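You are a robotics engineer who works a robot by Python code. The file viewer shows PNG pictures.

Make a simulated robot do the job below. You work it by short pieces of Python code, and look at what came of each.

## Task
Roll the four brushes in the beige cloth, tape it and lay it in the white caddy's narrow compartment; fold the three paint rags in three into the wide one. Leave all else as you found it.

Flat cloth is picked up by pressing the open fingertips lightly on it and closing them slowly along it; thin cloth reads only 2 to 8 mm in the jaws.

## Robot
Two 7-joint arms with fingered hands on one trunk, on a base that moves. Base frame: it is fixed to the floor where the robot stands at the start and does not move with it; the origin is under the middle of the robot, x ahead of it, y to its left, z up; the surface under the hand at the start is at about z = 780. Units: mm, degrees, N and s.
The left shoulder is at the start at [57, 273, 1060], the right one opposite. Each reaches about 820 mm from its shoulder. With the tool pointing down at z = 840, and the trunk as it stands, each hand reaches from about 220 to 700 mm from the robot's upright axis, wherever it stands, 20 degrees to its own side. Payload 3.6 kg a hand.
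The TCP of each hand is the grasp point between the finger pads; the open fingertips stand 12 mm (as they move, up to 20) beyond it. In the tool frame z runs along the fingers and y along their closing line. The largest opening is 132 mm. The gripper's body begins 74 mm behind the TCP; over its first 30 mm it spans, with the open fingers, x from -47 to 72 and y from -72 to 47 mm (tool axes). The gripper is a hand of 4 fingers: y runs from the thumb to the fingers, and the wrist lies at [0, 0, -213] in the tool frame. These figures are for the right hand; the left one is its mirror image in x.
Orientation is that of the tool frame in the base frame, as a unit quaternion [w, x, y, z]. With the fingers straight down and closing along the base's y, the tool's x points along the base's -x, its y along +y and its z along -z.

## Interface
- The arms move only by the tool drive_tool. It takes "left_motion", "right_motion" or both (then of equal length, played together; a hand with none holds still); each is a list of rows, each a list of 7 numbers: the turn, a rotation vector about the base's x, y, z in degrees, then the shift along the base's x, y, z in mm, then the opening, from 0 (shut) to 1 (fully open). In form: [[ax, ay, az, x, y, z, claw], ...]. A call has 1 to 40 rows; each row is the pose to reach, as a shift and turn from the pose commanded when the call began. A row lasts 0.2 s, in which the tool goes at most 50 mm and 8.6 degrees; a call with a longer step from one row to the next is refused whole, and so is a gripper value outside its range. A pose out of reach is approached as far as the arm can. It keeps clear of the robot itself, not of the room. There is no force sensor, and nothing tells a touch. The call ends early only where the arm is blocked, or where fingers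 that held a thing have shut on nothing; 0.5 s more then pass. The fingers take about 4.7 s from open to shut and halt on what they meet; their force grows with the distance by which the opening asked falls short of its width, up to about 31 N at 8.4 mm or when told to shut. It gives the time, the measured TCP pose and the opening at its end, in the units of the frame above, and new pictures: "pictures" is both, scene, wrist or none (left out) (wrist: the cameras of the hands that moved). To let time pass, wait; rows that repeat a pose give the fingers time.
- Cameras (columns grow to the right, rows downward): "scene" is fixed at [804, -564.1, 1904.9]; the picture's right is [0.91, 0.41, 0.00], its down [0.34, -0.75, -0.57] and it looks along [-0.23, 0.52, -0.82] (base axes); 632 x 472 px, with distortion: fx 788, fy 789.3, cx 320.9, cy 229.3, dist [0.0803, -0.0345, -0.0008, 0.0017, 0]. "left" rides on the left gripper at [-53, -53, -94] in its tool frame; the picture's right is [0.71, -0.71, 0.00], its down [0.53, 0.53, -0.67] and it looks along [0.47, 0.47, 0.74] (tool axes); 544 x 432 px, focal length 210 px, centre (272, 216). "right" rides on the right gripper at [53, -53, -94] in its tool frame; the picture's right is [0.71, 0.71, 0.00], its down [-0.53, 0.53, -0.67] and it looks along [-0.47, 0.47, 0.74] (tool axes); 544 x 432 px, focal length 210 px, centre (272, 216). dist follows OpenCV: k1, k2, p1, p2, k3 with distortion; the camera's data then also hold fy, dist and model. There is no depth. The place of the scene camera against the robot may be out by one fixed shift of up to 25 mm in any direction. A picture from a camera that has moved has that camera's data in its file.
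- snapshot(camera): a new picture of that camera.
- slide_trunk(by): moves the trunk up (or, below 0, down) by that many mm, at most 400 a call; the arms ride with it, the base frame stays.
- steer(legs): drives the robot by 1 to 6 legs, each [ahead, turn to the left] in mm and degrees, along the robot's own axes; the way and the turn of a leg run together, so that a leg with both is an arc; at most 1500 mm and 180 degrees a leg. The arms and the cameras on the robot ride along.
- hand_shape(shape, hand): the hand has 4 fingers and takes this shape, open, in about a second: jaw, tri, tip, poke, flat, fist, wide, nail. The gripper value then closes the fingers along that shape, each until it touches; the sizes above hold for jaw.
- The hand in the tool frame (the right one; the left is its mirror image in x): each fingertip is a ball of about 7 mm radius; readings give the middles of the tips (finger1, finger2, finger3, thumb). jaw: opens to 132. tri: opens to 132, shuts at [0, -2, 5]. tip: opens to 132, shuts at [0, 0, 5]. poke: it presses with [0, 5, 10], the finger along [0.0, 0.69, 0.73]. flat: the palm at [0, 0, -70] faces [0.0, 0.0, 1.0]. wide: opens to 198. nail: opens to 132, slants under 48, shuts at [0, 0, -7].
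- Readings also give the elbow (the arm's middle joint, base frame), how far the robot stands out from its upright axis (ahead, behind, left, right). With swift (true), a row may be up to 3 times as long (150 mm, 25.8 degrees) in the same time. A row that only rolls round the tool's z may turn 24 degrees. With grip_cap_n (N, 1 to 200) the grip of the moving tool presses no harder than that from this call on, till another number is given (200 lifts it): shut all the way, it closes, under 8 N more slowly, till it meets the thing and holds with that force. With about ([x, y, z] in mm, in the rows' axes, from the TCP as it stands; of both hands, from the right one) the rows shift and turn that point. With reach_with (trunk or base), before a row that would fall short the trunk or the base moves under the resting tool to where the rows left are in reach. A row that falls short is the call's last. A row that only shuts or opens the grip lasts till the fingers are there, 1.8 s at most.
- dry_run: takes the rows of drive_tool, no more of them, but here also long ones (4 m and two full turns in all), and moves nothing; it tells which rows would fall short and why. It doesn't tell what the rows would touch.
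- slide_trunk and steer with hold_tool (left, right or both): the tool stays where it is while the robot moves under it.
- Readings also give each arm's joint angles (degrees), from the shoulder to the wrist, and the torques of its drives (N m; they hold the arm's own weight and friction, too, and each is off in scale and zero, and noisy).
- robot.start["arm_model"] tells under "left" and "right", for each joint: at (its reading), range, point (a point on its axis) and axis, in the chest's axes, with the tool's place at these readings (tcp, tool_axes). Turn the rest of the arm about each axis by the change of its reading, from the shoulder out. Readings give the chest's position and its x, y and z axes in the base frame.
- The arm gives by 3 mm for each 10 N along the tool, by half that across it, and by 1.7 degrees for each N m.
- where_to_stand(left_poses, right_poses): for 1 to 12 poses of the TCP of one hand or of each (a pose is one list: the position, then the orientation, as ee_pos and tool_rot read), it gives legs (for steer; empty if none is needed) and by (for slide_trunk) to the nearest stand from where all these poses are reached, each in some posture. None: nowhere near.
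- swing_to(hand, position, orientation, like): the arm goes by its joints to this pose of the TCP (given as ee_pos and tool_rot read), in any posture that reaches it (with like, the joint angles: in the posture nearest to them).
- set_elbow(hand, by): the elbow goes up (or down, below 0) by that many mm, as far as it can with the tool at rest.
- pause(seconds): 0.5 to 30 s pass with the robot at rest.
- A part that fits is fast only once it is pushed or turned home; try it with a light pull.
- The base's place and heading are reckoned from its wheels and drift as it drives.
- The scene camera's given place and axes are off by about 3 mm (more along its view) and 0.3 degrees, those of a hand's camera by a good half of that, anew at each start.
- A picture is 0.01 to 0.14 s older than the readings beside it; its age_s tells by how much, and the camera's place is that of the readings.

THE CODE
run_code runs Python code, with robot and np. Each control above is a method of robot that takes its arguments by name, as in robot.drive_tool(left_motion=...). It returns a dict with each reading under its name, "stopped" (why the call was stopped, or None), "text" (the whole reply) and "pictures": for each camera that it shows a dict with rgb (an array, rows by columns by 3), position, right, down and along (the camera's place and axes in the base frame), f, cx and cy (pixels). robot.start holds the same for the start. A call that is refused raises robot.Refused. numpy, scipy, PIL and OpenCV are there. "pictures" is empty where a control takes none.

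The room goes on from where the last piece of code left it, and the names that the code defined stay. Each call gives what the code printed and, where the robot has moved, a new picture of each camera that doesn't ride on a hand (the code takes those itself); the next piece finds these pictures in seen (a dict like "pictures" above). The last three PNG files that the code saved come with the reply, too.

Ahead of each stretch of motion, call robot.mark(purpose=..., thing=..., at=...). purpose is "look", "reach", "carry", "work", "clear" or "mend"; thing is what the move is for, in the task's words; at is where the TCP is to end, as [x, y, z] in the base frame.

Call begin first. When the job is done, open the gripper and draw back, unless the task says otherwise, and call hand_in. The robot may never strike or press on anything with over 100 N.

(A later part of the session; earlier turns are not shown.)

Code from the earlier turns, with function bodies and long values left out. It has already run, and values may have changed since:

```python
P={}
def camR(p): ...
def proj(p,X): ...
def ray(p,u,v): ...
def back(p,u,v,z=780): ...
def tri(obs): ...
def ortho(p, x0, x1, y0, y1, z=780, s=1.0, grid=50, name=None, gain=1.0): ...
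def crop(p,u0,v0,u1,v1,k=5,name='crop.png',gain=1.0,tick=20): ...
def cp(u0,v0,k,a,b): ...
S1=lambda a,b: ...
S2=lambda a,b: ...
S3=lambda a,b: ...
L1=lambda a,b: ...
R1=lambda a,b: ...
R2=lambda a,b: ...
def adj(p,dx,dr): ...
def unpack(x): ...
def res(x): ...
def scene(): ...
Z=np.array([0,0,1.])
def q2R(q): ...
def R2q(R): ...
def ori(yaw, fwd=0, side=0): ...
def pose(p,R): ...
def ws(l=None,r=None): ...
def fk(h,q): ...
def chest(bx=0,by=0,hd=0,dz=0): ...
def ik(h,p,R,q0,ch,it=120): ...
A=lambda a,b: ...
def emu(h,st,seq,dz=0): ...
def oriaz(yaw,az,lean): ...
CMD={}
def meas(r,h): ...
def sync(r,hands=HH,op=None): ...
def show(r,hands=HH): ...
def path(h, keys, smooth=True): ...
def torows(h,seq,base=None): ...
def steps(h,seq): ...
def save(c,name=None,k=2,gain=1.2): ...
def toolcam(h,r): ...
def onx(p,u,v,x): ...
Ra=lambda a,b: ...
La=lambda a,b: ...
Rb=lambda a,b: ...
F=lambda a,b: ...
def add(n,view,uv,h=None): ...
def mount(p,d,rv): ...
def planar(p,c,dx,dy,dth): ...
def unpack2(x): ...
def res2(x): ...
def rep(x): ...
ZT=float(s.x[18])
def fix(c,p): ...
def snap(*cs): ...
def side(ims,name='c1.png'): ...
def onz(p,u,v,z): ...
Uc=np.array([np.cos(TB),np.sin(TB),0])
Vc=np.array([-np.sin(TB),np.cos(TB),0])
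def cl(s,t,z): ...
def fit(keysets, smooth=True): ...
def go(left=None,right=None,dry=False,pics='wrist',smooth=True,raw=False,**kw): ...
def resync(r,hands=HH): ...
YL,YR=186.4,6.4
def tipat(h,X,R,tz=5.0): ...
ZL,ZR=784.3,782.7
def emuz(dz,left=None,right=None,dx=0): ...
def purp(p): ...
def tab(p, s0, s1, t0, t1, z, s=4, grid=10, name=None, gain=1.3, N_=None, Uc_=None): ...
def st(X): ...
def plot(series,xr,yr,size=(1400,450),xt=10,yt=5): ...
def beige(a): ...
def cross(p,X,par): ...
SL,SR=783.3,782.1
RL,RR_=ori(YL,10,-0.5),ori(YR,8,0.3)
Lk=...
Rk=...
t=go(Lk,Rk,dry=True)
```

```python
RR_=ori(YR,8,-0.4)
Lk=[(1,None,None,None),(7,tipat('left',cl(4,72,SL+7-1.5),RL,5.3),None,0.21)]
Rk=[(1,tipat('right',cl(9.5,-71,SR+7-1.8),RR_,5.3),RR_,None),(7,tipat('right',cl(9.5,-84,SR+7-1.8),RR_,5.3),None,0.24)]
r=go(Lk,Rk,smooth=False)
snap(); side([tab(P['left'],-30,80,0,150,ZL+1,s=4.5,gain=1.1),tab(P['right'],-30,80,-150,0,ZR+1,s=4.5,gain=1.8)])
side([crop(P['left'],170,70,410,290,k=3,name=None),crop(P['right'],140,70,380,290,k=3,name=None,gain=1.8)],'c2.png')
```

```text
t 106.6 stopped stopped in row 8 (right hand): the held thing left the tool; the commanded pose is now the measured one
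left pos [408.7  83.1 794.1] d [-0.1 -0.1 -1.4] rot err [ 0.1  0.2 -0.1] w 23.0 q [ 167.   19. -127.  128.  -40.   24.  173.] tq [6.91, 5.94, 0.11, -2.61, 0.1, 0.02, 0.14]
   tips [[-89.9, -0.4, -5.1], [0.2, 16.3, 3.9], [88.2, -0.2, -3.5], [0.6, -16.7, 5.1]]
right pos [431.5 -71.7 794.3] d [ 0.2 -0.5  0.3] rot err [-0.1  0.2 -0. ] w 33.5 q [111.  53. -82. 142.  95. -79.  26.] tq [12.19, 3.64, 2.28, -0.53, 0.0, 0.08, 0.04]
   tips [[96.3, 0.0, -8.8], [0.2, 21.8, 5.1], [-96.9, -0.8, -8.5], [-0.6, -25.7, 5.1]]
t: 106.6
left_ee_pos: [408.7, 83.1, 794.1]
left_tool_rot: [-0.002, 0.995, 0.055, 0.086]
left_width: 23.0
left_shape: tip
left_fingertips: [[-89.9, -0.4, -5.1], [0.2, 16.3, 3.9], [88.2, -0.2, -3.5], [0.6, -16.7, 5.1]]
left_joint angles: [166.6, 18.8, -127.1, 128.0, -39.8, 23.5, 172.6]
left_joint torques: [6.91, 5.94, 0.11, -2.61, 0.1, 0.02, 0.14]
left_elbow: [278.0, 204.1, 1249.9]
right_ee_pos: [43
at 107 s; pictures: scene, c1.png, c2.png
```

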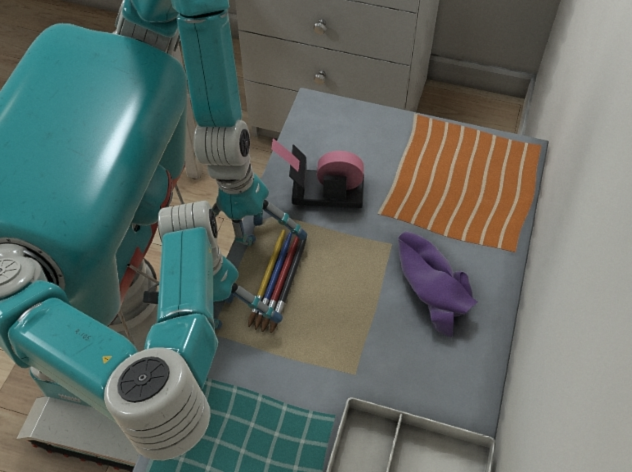

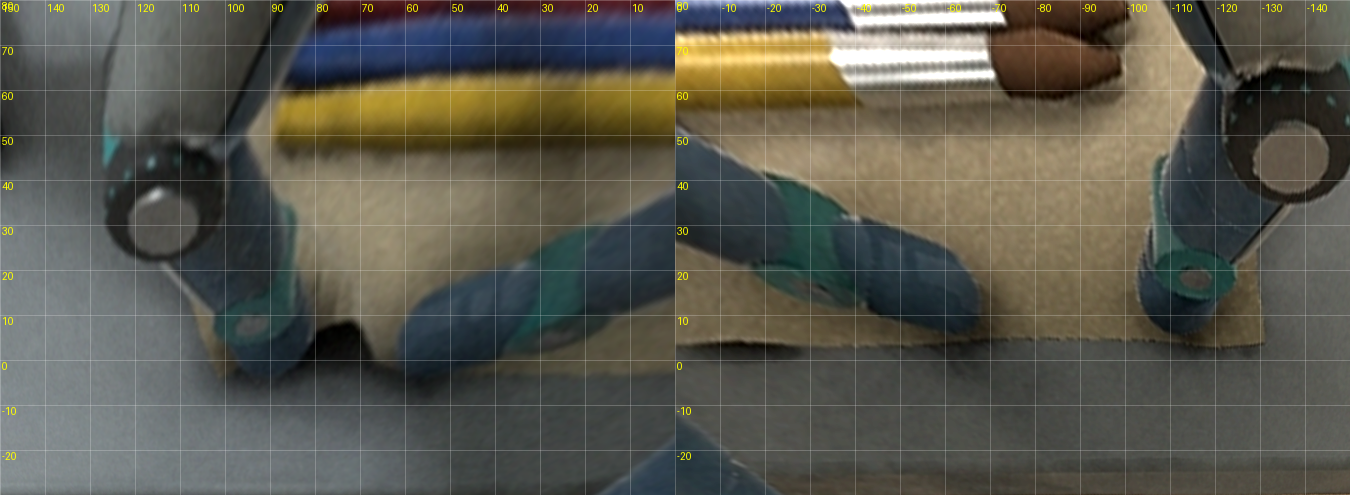

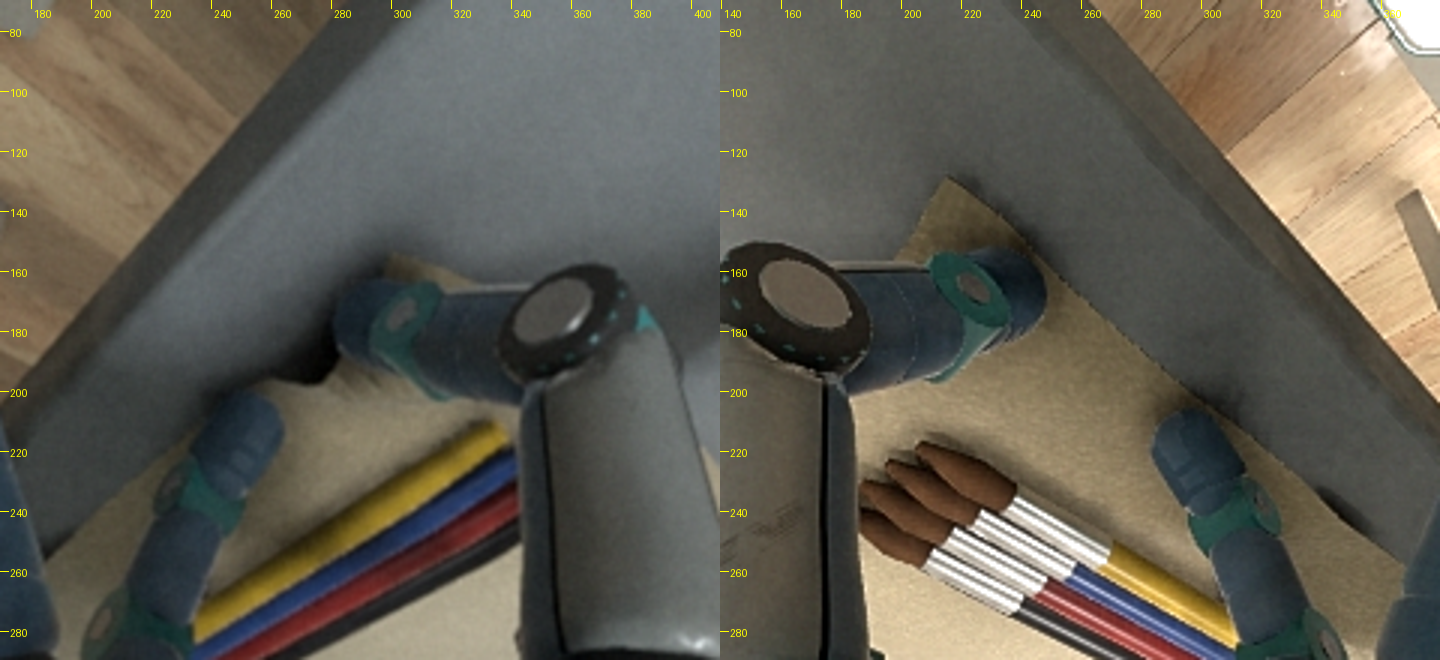

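```python
print(r['text'][-900:])
resync(r); OF={'left':np.zeros(3),'right':np.zeros(3)}
RR_=ori(YR,8,-0.05)
Lk=[(1,CMD['left'][0]-Z*0.8,None,None),(6,CMD['left'][0]-Z*0.3-Vc*1,None,0.0),(1,None,None,None)]
r=go(Lk,None,smooth=False)
snap(); crop(P['left'],170,70,410,290,k=4,name='c1.png')
```

```text
ft_elbow: [278.0, 204.1, 1249.9]
right_ee_pos: [431.5, -71.7, 794.3]
right_tool_rot: [0.068, -0.056, 0.996, 0.0]
right_width: 33.5
right_shape: tip
right_fingertips: [[96.3, 0.0, -8.8], [0.2, 21.8, 5.1], [-96.9, -0.8, -8.5], [-0.6, -25.7, 5.1]]
right_joint angles: [111.2, 53.2, -82.0, 142.5, 95.2, -79.0, 25.7]
right_joint torques: [12.19, 3.64, 2.28, -0.53, 0.0, 0.08, 0.04]
right_elbow: [520.0, -329.3, 1074.0]
left joints allow a turn about the tool's z of: [360.0, -10.0]
right joints allow a turn about the tool's z of: [150.0, -200.0]
trunk travel left (down, up): [-228.0, 448.0]
robot x, y, heading: [116.0, 1.5, 9.7]
stands out: [420.0, 250.0, 340.0, 470.0]
chest position: [145.7, 10.2, 950.6]
chest axes: [[0.9731, 0.1666, -0.1593], [-0.1688, 0.9857, 0.0001], [0.157, 0.0268, 0.9872]]
stopped in row 8 (right hand): the held thing left the tool; the commanded pose is now the measured one
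t 109.0 stopped None
left pos [408.8  81.8 793.5] d [-0.  -0.3 -0.3] rot err [-0.1 -0.  -0. ] w 9.0 q [ 167.   19. -127.  128.  -40.   23.  173.] tq [7.31, 6.12, 0.49, -2.7, 0.16, 0.06, 0.07]
   tips [[-82.2, 0.2, 1.0], [-0.6, 4.6, 2.0], [81.4, -0.1, 1.8], [0.6, -7.5, 2.8]]
at 109 s; pictures: scene, c1.png
```

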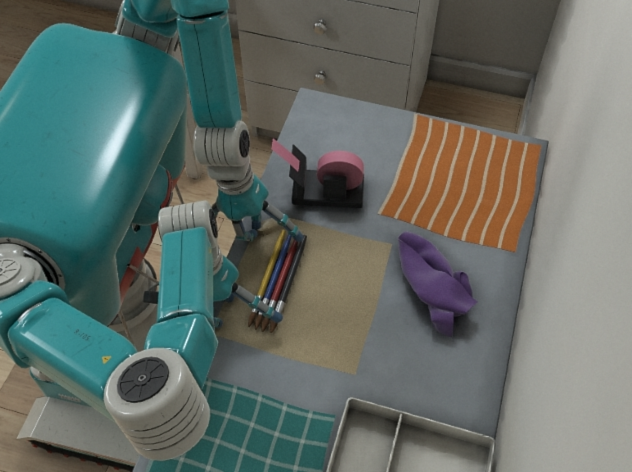

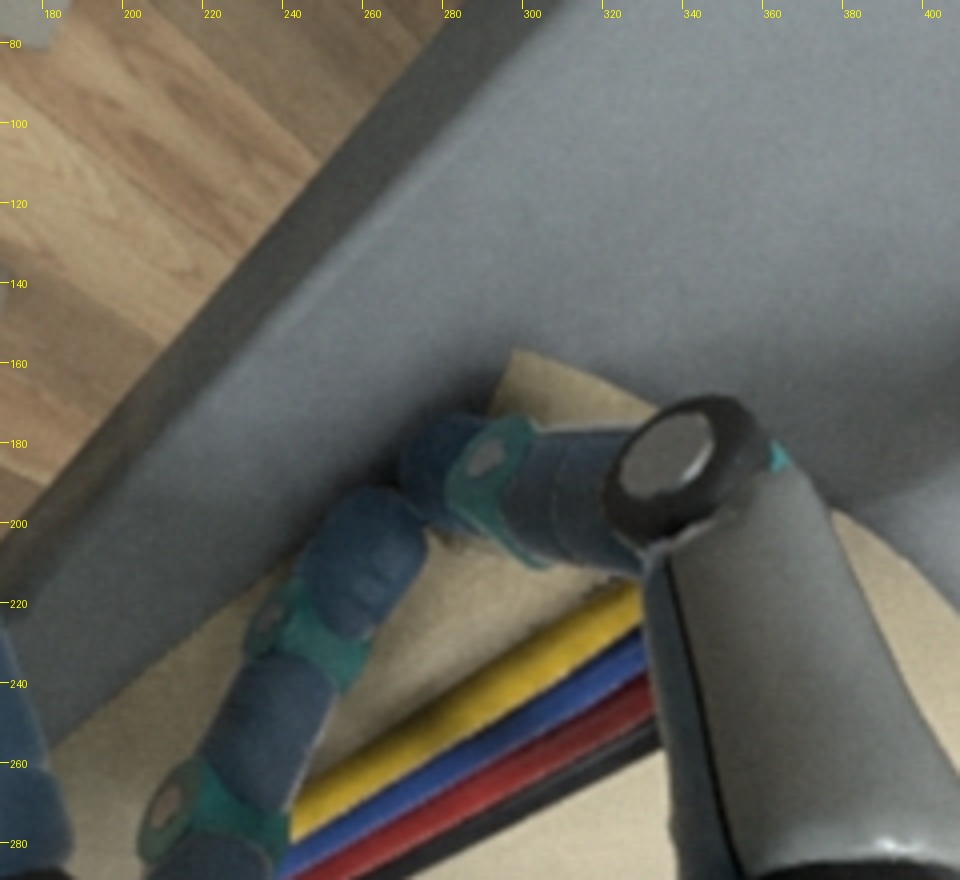

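```python
crop(P['left'],230,140,340,250,k=9,name='c1.png',gain=1.6,tick=10)
crop(P['right'],300,180,544,420,k=4,name='c2.png',gain=1.9)
```

```text
at 109 s; pictures: c1.png, c2.png
```

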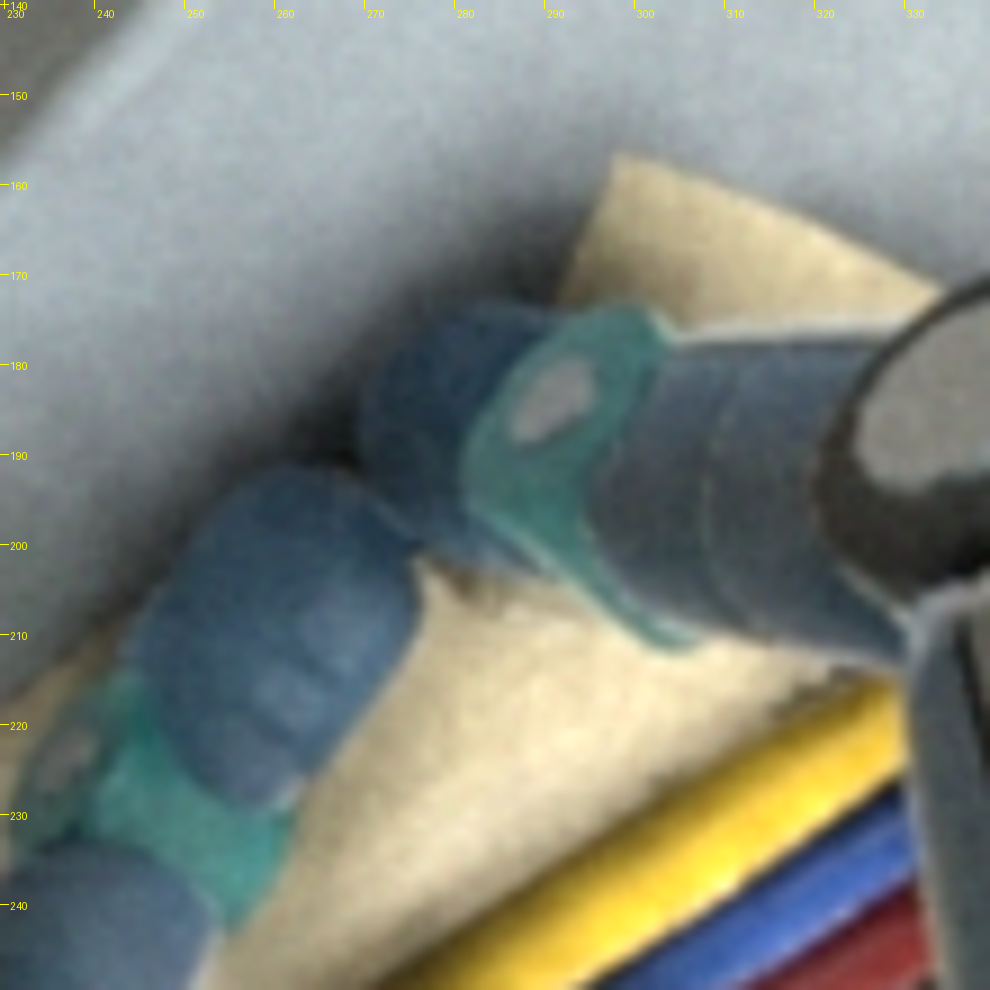

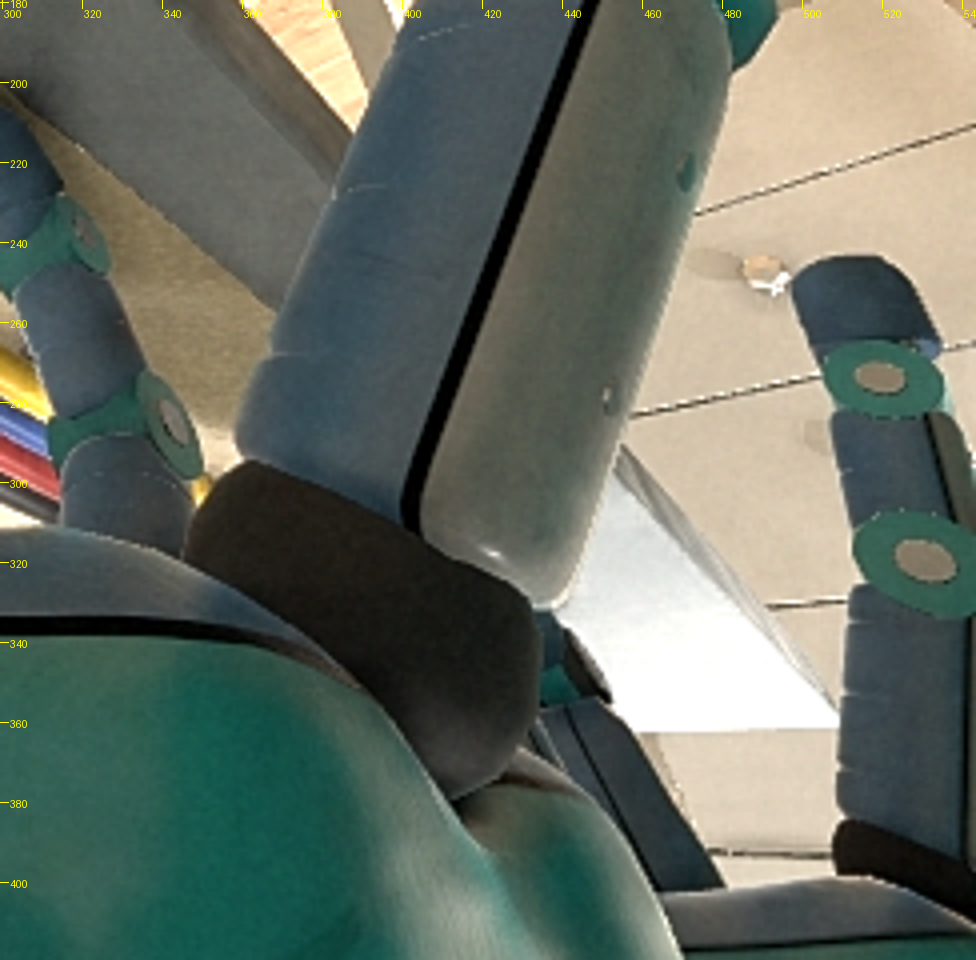

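```python
Rk=[(1,CMD['right'][0]+Z*7,None,None),(8,tipat('right',cl(14,-80,SR+14),RR_),RR_,0.55),(3,tipat('right',cl(14,-80,SR+7-2.3),RR_,5.0),None,None)]
Lk=[(4,CMD['left'][0]+Z*9+Uc*1,None,None)]
r=go(Lk,Rk)
snap(); side([crop(P['left'],170,70,410,290,k=3,name=None),crop(P['right'],140,70,380,290,k=3,name=None,gain=1.8)],'c2.png')
```

```text
t 111.8 stopped None
left pos [409.6  82.1 802.1] d [-0.2 -0.1 -0.7] rot err [-0.1 -0.  -0. ] w 6.2 q [ 167.   20. -126.  128.  -39.   25.  172.] tq [6.58, 5.56, 0.25, -2.89, 0.04, -0.01, 0.13]
   tips [[-79.4, 0.2, 0.7], [0.1, 5.0, 2.8], [81.4, -0.1, 1.8], [0.2, -6.3, 4.5]]
right pos [436.3 -66.  794. ] d [0.2 0.7 2.2] rot err [ 0.2 -0.1 -0.1] w 72.2 q [111.  53. -82. 142.  94. -79.  25.] tq [10.85, 1.62, 1.13, -0.38, 0.34, 0.07, 0.04]
   tips [[96.3, 0.0, -8.8], [-0.2, 41.5, 4.6], [-94.5, -0.2, -9.4], [-0.4, -43.0, 4.9]]
at 112 s; pictures: scene, c2.png
```

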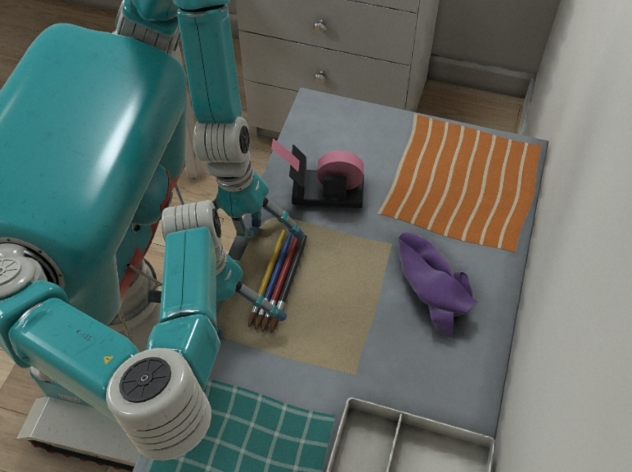

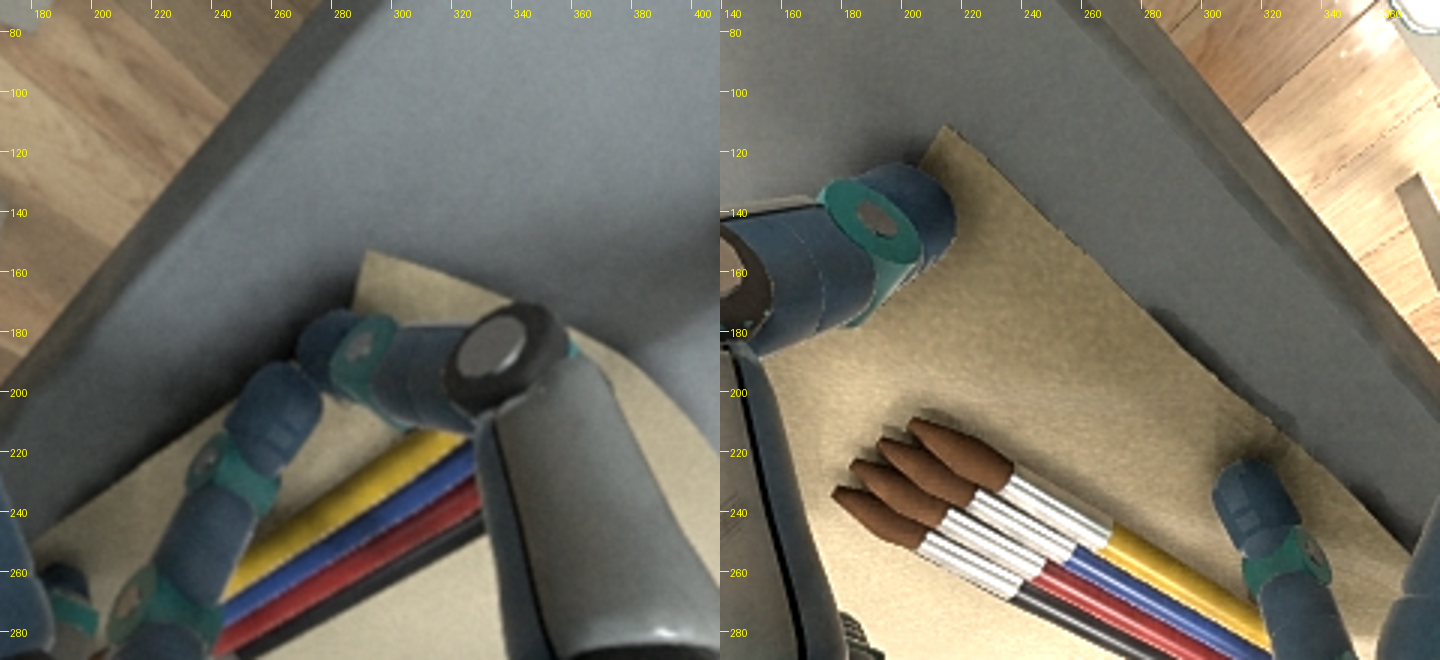

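```python
r=go(None,[(7,CMD['right'][0]+Vc*8,None,0.55-0.125)],smooth=False)
snap(); side([tab(P['right'],-30,80,-150,0,ZR+1,s=4.5,gain=1.8),crop(P['right'],140,70,380,290,k=3,name=None,gain=1.8)],'c2.png')
```

```text
t 113.7 stopped None
right pos [435.6 -57.6 794.1] d [0.4 1.2 2.3] rot err [ 0.1 -0.   0. ] w 56.2 q [111.  51. -82. 140.  94. -79.  26.] tq [9.81, 3.3, 0.89, 0.14, 0.02, 0.07, -0.01]
   tips [[96.0, 0.1, -10.5], [-0.2, 33.6, 5.7], [-95.6, 0.4, -9.8], [-0.8, -33.9, 5.3]]
at 114 s; pictures: scene, c2.png
```

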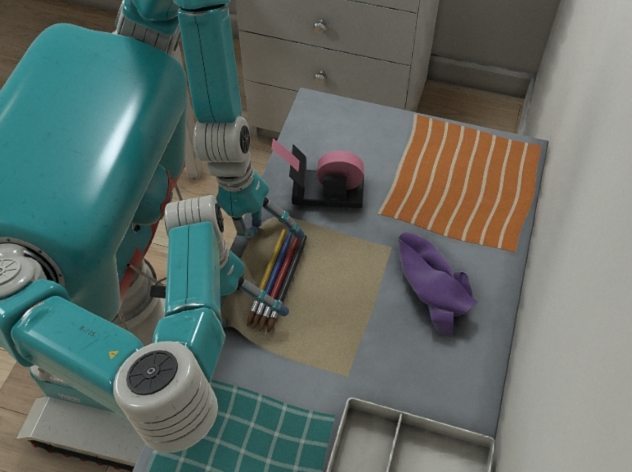

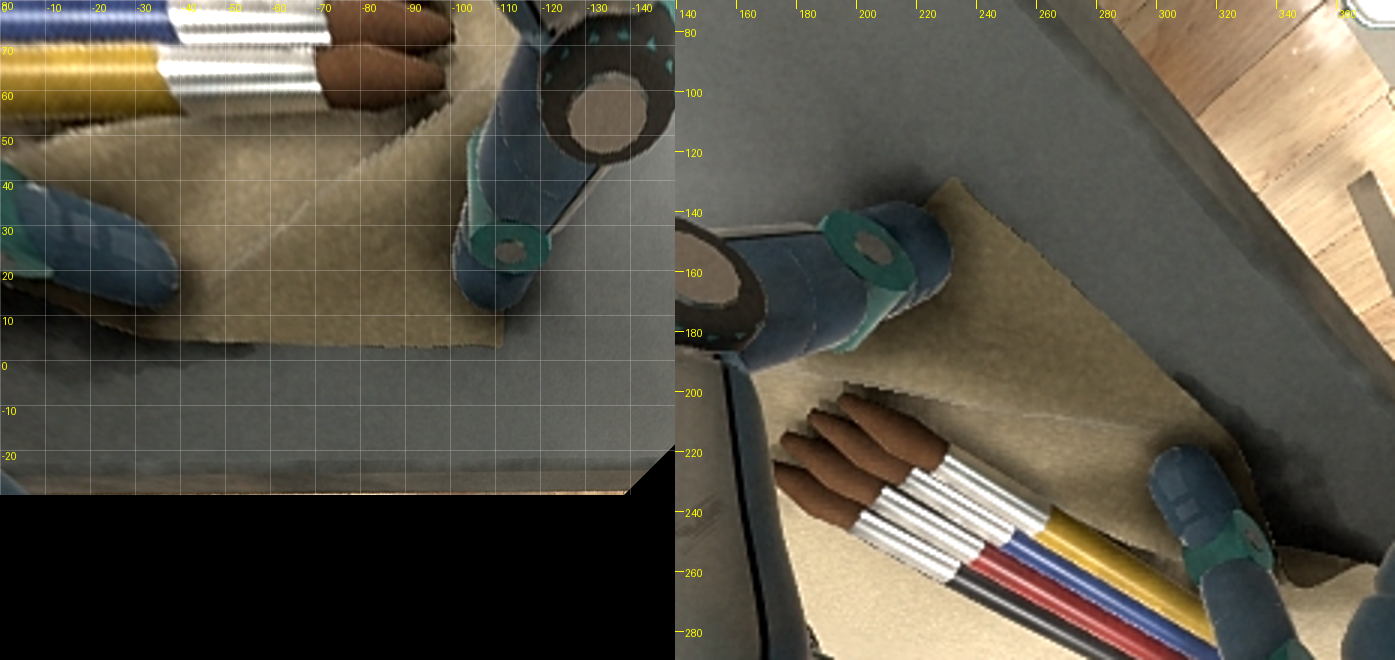

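```python
r=go(None,[(7,CMD['right'][0]-Vc*1,None,0.29)],smooth=False)
if r['stopped']: resync(r)
snap(); side([tab(P['right'],-30,80,-150,0,ZR+1,s=4.5,gain=1.8),crop(P['right'],140,70,380,290,k=3,name=None,gain=1.8)],'c2.png')
```

```text
t 119.0 stopped None
right pos [435.4 -59.2 791.4] d [ 0.   0.6 -0.4] rot err [ 0.1 -0.   0. ] w 30.4 q [111.  51. -82. 141.  94. -79.  26.] tq [12.35, 3.4, 2.22, -0.59, 0.19, 0.02, 0.03]
   tips [[87.4, -0.3, -1.6], [0.2, 15.0, 2.6], [-88.3, -0.4, -3.4], [0.1, -17.3, 2.3]]
at 119 s; pictures: scene, c2.png
```

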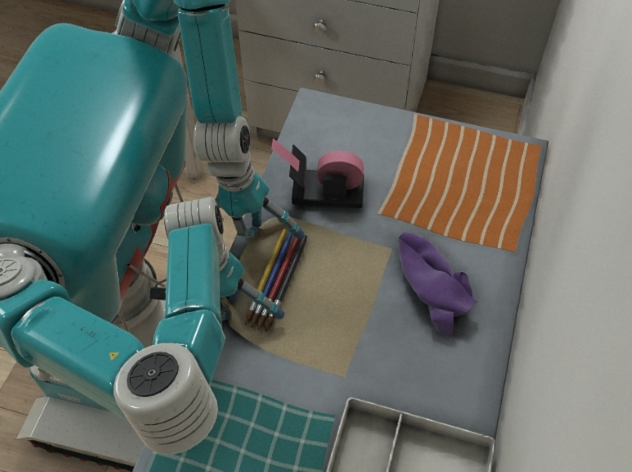

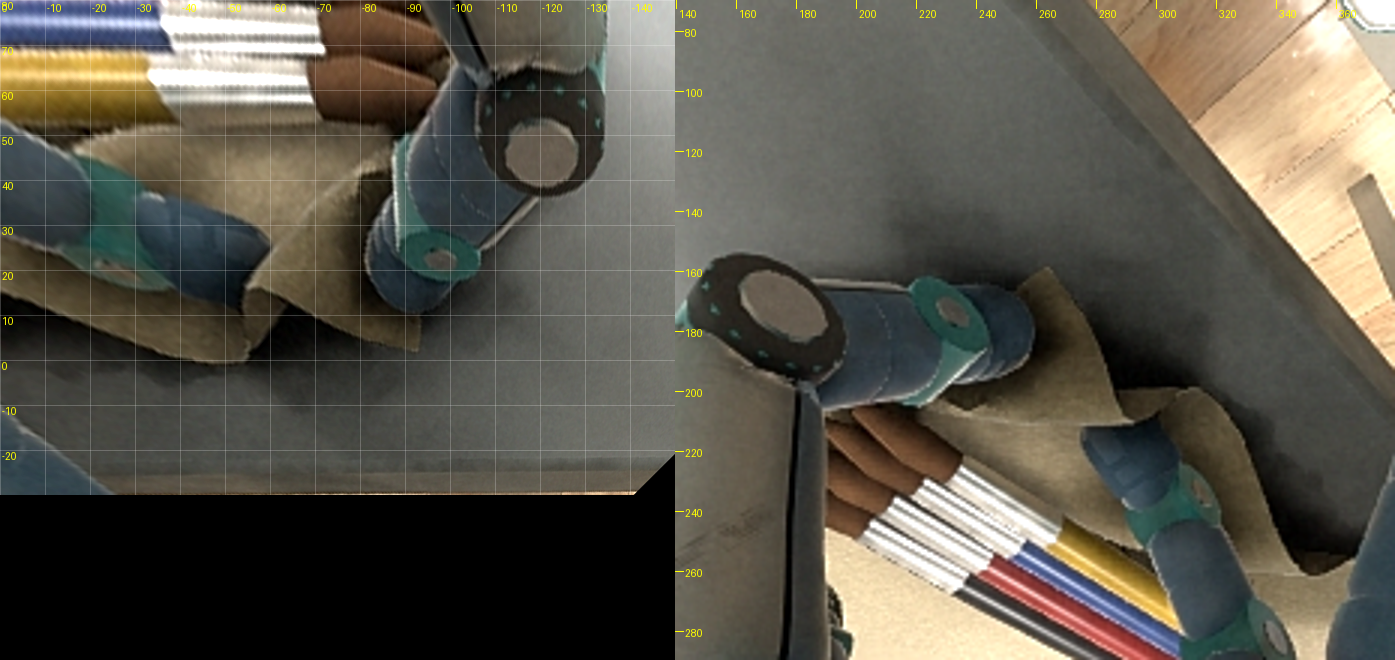

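```python
r=go(None,[(5,CMD['right'][0]-Vc*5,None,0.0),(1,None,None,None)],smooth=False,pics=None)
if r['stopped']: resync(r)
robot.mark(purpose='work',thing='beige cloth',at=list(cl(25,-78,815)))
r=go([(5,cl(16,76,815),ori(YL,8),None)],[(5,cl(24,-82,814),ori(YR,7),None)])
snap(); save('left',gain=1.1); save('right',gain=1.6)
```

```text
t 120.8 stopped None
right pos [436.1 -64.2 791.8] d [0.2 0.5 0. ] rot err [ 0.1 -0.   0. ] w 12.1 q [110.  52. -82. 141.  94. -79.  26.] tq [11.66, 3.34, 2.32, -0.61, -0.14, 0.17, 0.06]
   tips [[80.1, 0.8, 2.3], [-0.1, 5.2, 1.1], [-79.9, 0.7, 2.9], [-0.1, -7.7, 2.2]]
t 122.3 stopped None
left pos [421.7  88.4 814.4] d [ 0.3 -0.2 -0.6] rot err [-0.1  0.1 -0.1] w 6.2 q [ 164.   24. -126.  125.  -38.   31.  167.] tq [7.98, 5.25, 0.46, -2.66, 0.08, 0.02, 0.19]
   tips [[-79.4, 0.2, 0.7], [0.1, 5.0, 2.8], [81.4, -0.1, 1.8], [0.2, -6.3, 4.5]]
right pos [446.9 -67.  813.5] d [-0.1  0.5 -0.5] rot err [-0.1  0.1  0.1] w 9.4 q [112.  55. -80. 138. 100. -80.  20.] tq [13.12, 3.74, 3.13, -1.29, 0.06, -0.19, -0.05]
   tips [[80.6, 0.8, 0.6], [-0.1, 5.2, 1.1], [-79.9, 0.7, 2.9], [-0.3, -7.8, 3.3]]
at 122 s; pictures: scene, left.png, right.png
```

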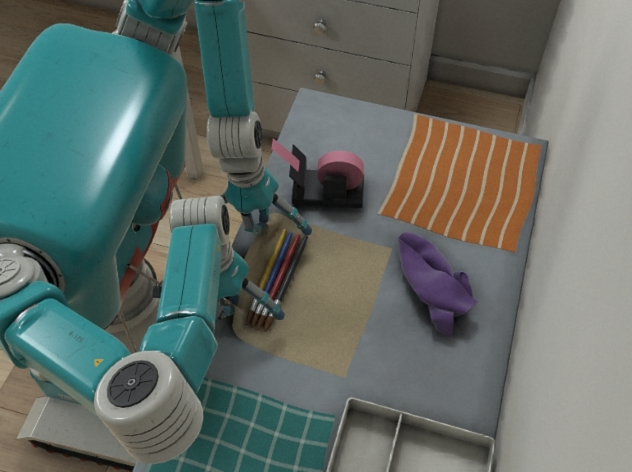

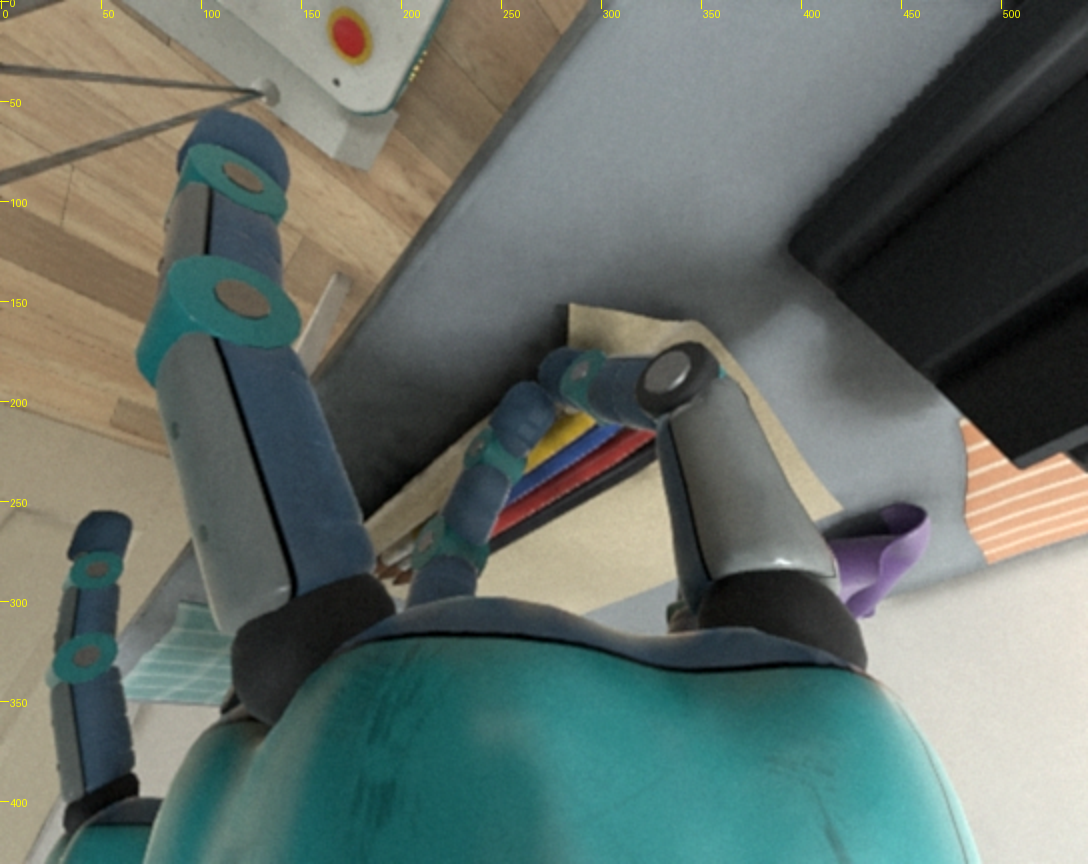

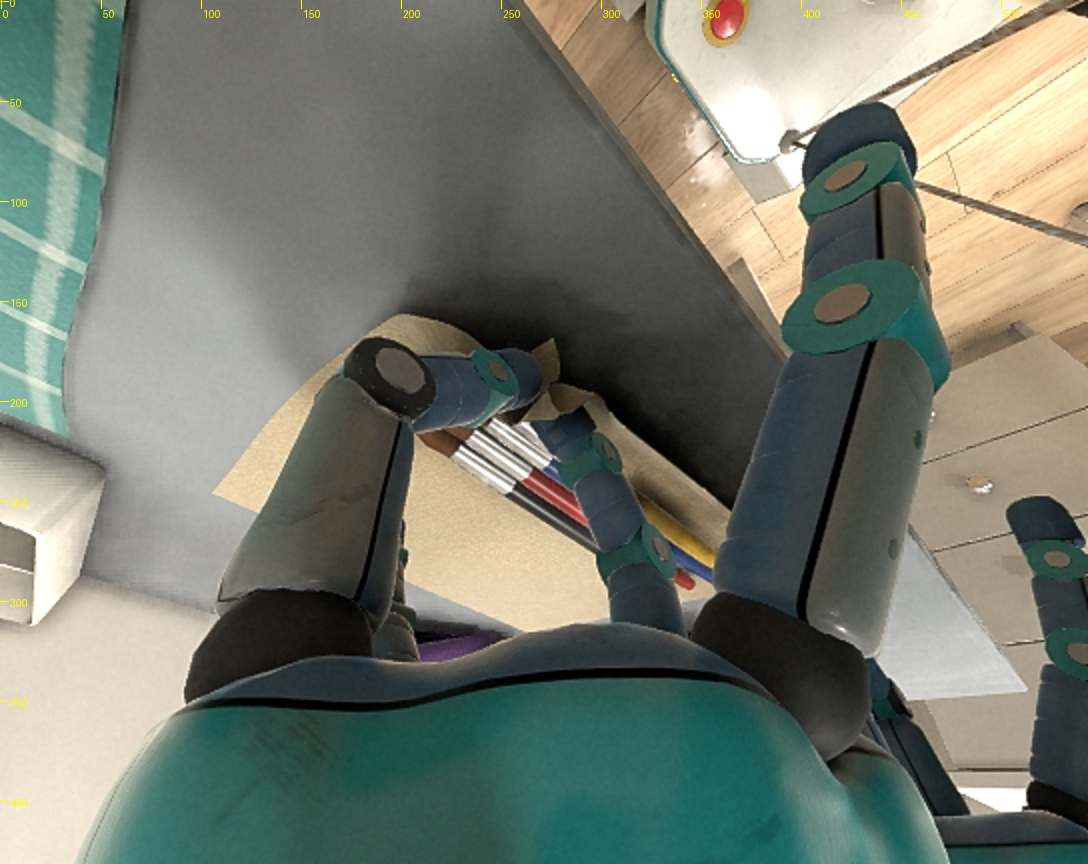

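```python
robot.mark(purpose='work',thing='beige cloth',at=list(cl(100,-83,810)))
Lk=[(4,cl(45,77,826),ori(YL,3),None),(4,cl(80,77,820),ori(YL,-2),None),(4,cl(101,77,811),ori(YL,-5),None)]
Rk=[(4,cl(48,-83,821),ori(YR,3),None),(4,cl(79,-83,817),ori(YR,-2),None),(4,cl(98,-83,809),ori(YR,-5),None)]
r=go(Lk,Rk)
snap(); save('left',gain=1.1); save('right',gain=1.6)
```

```text
t 125.3 stopped None
left pos [505.7  99.6 810.4] d [-0.1  0.5 -0.6] rot err [0.2 0.1 0. ] w 6.2 q [ 144.   28. -124.  100.  -33.   54.  148.] tq [11.78, 5.51, 2.27, -3.18, 0.09, 0.13, 0.13]
   tips [[-79.4, 0.2, 0.7], [0.1, 5.0, 2.8], [81.4, -0.1, 1.8], [0.2, -6.3, 4.5]]
right pos [521.1 -59.9 807.8] d [ 0.5  0.4 -1.2] rot err [-0.1 -0.2  0. ] w 9.4 q [106.  55. -81. 117. 108. -83.  -4.] tq [14.43, 4.18, 3.5, -0.72, -0.01, -0.14, 0.1]
   tips [[80.6, 0.8, 0.6], [0.1, 6.2, 2.8], [-79.9, 0.7, 2.9], [-0.3, -7.8, 3.3]]
at 125 s; pictures: scene, left.png, right.png
```

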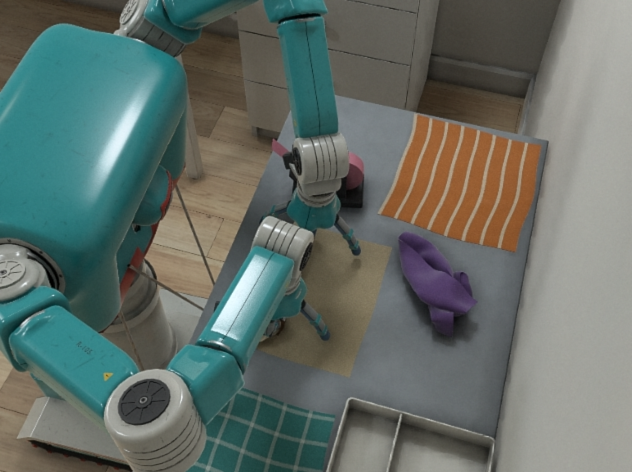

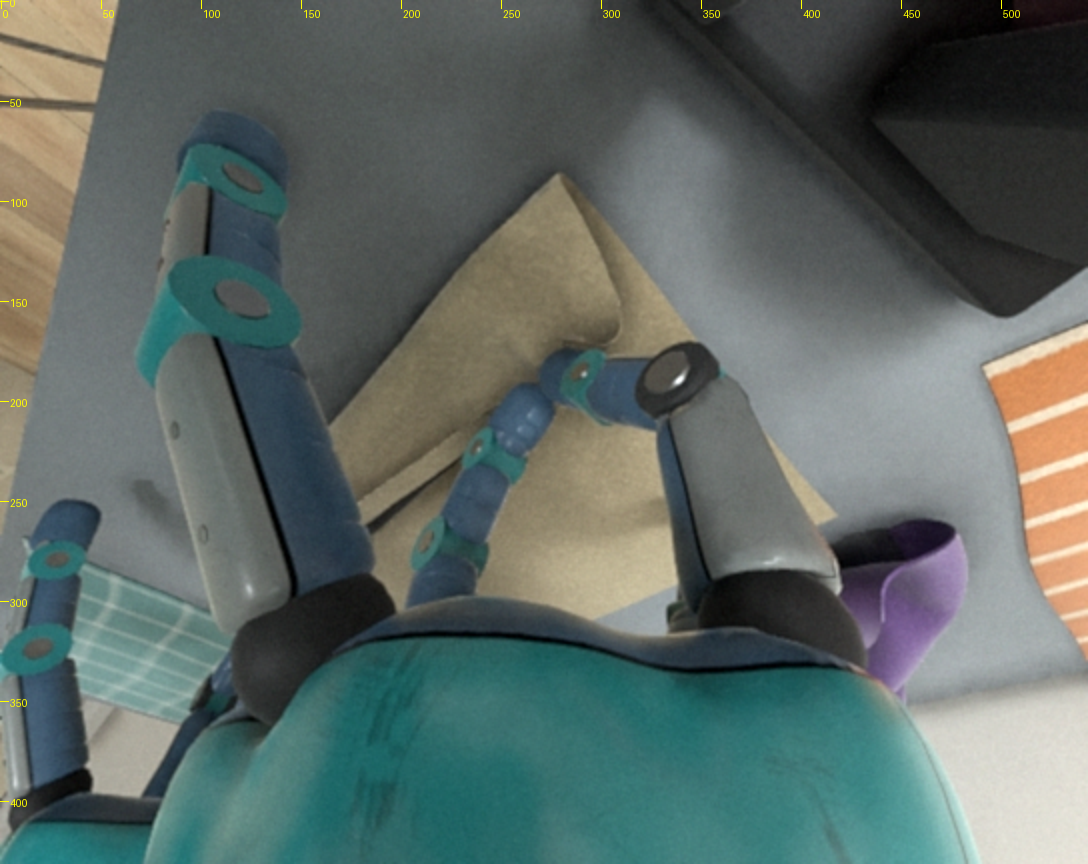

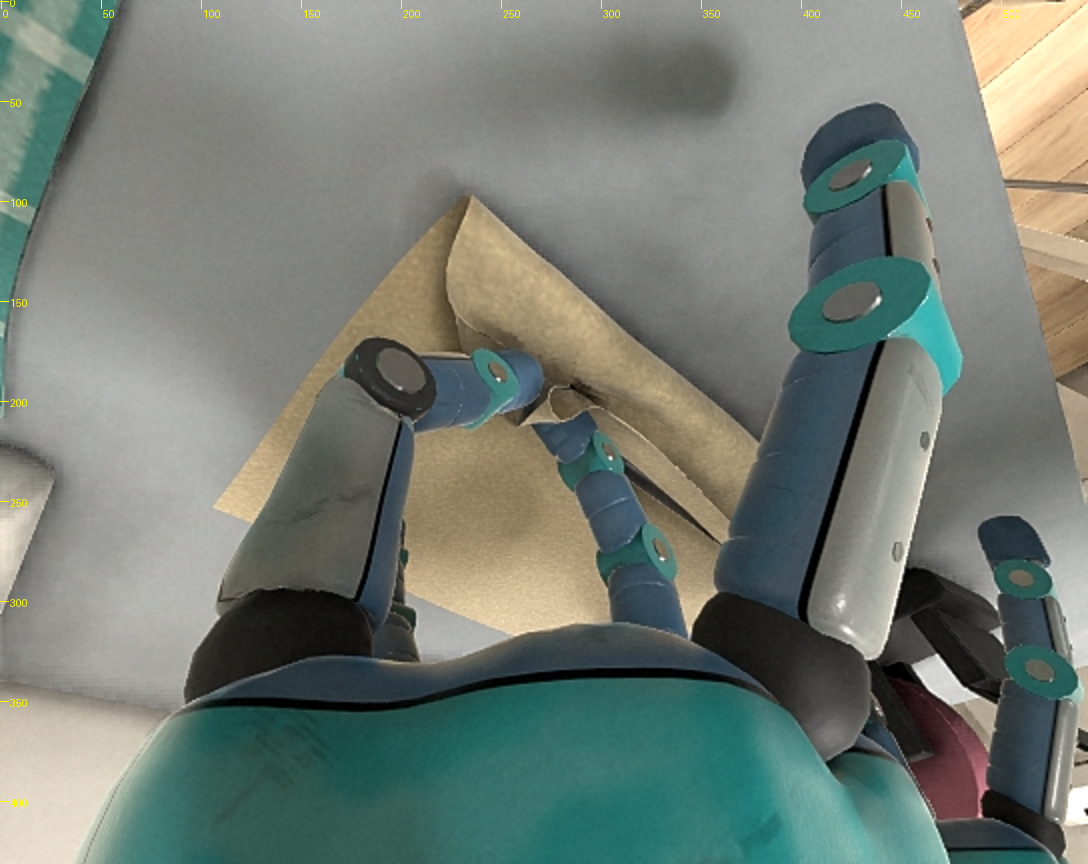

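```python
side([tab(P['left'],20,170,-10,150,ZL+10,s=4.2,gain=1.1),tab(P['right'],20,170,-150,10,ZR+10,s=4.2,gain=1.5)])
side([crop(P['left'],150,70,380,290,k=3,name=None),crop(P['right'],170,80,400,300,k=3,name=None,gain=1.6)],'c2.png')
tab(P['scene'],0,260,-160,160,ZT+2,s=3,grid=20,name='c3.png')
```

```text
at 125 s; pictures: c1.png, c2.png, c3.png
```

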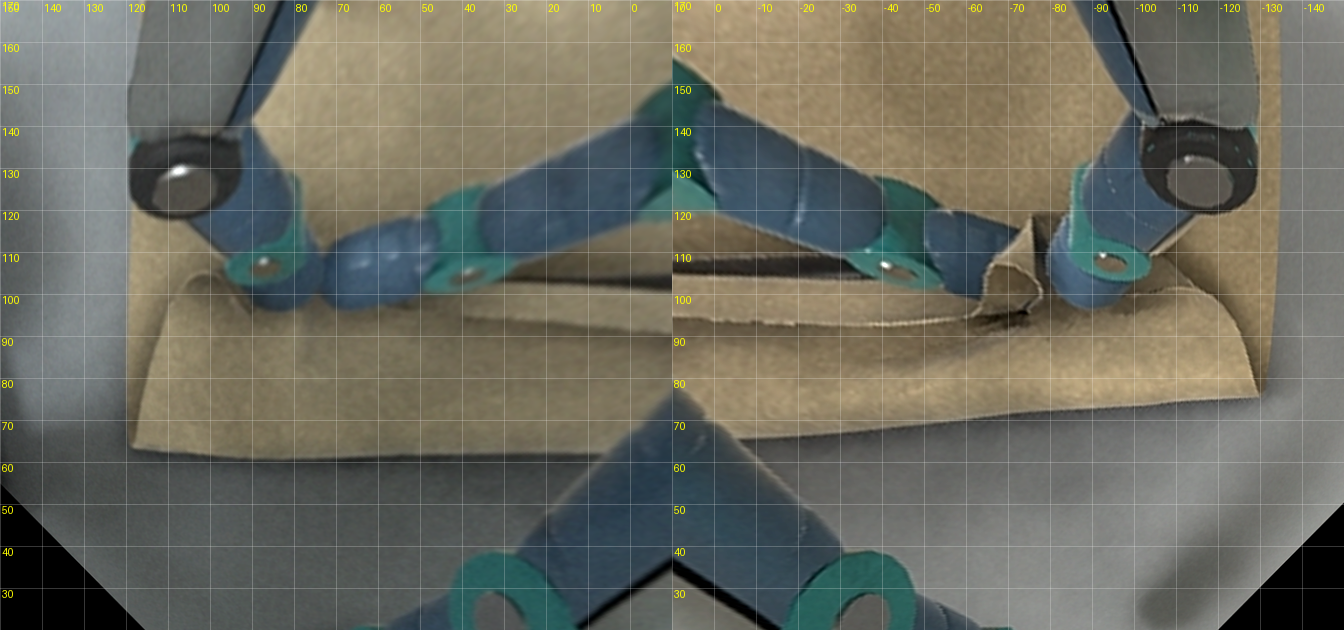

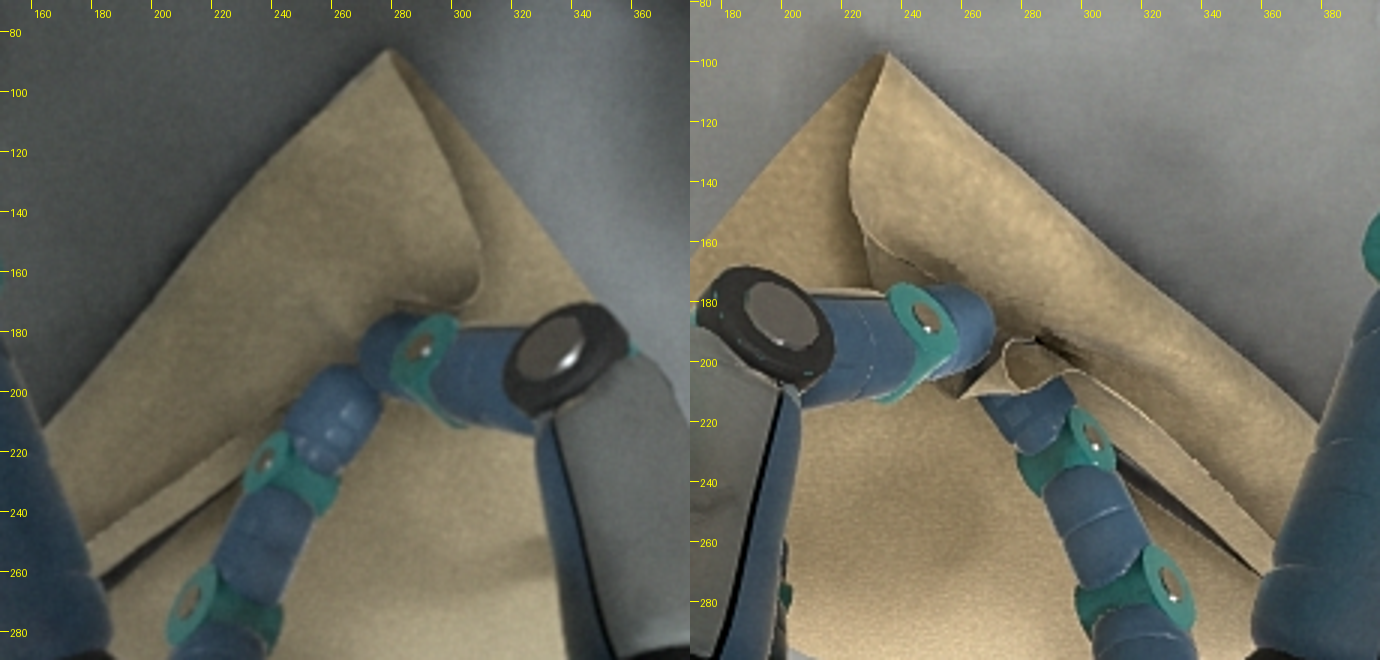

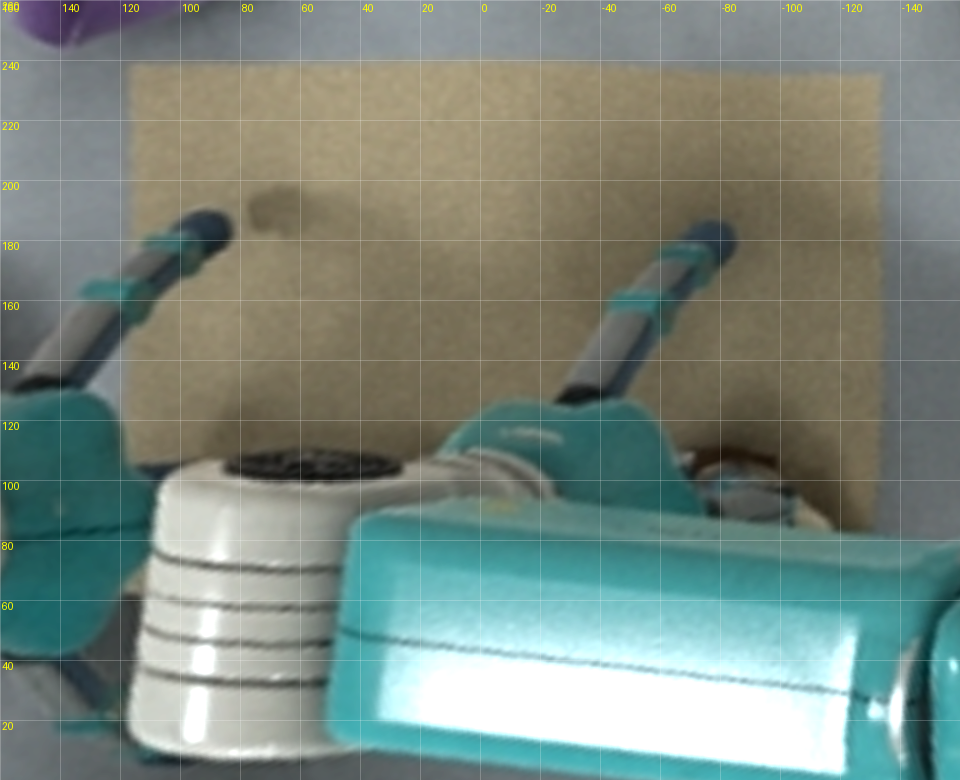

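```python
Lk=[(4,cl(111,79,804),ori(YL,-2),None)]
Rk=[(4,cl(106,-85,804),ori(YR,-2),None)]
r=go(Lk,Rk,pics=None)
robot.mark(purpose='clear',thing='beige cloth',at=list(cl(115,-85,830)))
r=go([(5,None,None,0.2),(3,cl(118,79,825),None,0.3)],[(5,None,None,0.2),(3,cl(113,-85,825),None,0.3)])
if r['stopped']: resync(r)
snap(); save('left',gain=1.1); save('right',gain=1.6)
```

```text
t 126.5 stopped None
left pos [516.  102.4 804.9] d [0.5 0.2 0.9] rot err [ 0.  -0.   0.1] w 5.1 q [ 144.   27. -125.  101.  -35.   50.  149.] tq [10.6, 3.89, 1.71, -2.41, 0.2, -0.08, 0.18]
   tips [[-79.5, 0.3, 1.8], [0.1, 5.0, 2.8], [78.8, -0.2, 1.5], [-0.6, -4.7, 3.7]]
right pos [529.4 -61.2 805. ] d [0.6 0.2 1. ] rot err [-0.2 -0.1  0. ] w 8.2 q [106.  56. -81. 117. 105. -82.  -4.] tq [13.23, 4.33, 2.52, -0.69, 0.06, -0.08, -0.01]
   tips [[79.6, 0.2, 1.6], [0.1, 6.2, 2.8], [-79.9, 0.7, 2.9], [0.0, -7.2, 3.4]]
t 129.0 stopped None
left pos [522.3 103.7 824.4] d [-0.2  0.7 -0.6] rot err [ 0.  -0.   0.1] w 41.3 q [ 145.   29. -124.   98.  -34.   54.  148.] tq [12.15, 5.18, 2.5, -3.41, 0.19, 0.13, 0.19]
   tips [[-96.4, 0.1, -10.2], [0.1, 26.3, 4.8], [96.3, 0.5, -10.5], [0.3, -25.2, 4.7]]
right pos [536.3 -60.8 824. ] d [ 0.5 -0.2 -1. ] rot err [-0.1 -0.1  0. ] w 41.0 q [108.  56. -80. 115. 108. -84.  -6.] tq [15.26, 4.34, 3.97, -0.72, 0.02, 0.0, 0.08]
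   tips [[95.8, -0.3, -10.5], [0.1, 27.0, 4.5], [-92.5, 0.7, -7.3], [-0.3, -25.6, 4.6]]
at 129 s; pictures: scene, left.png, right.png
```

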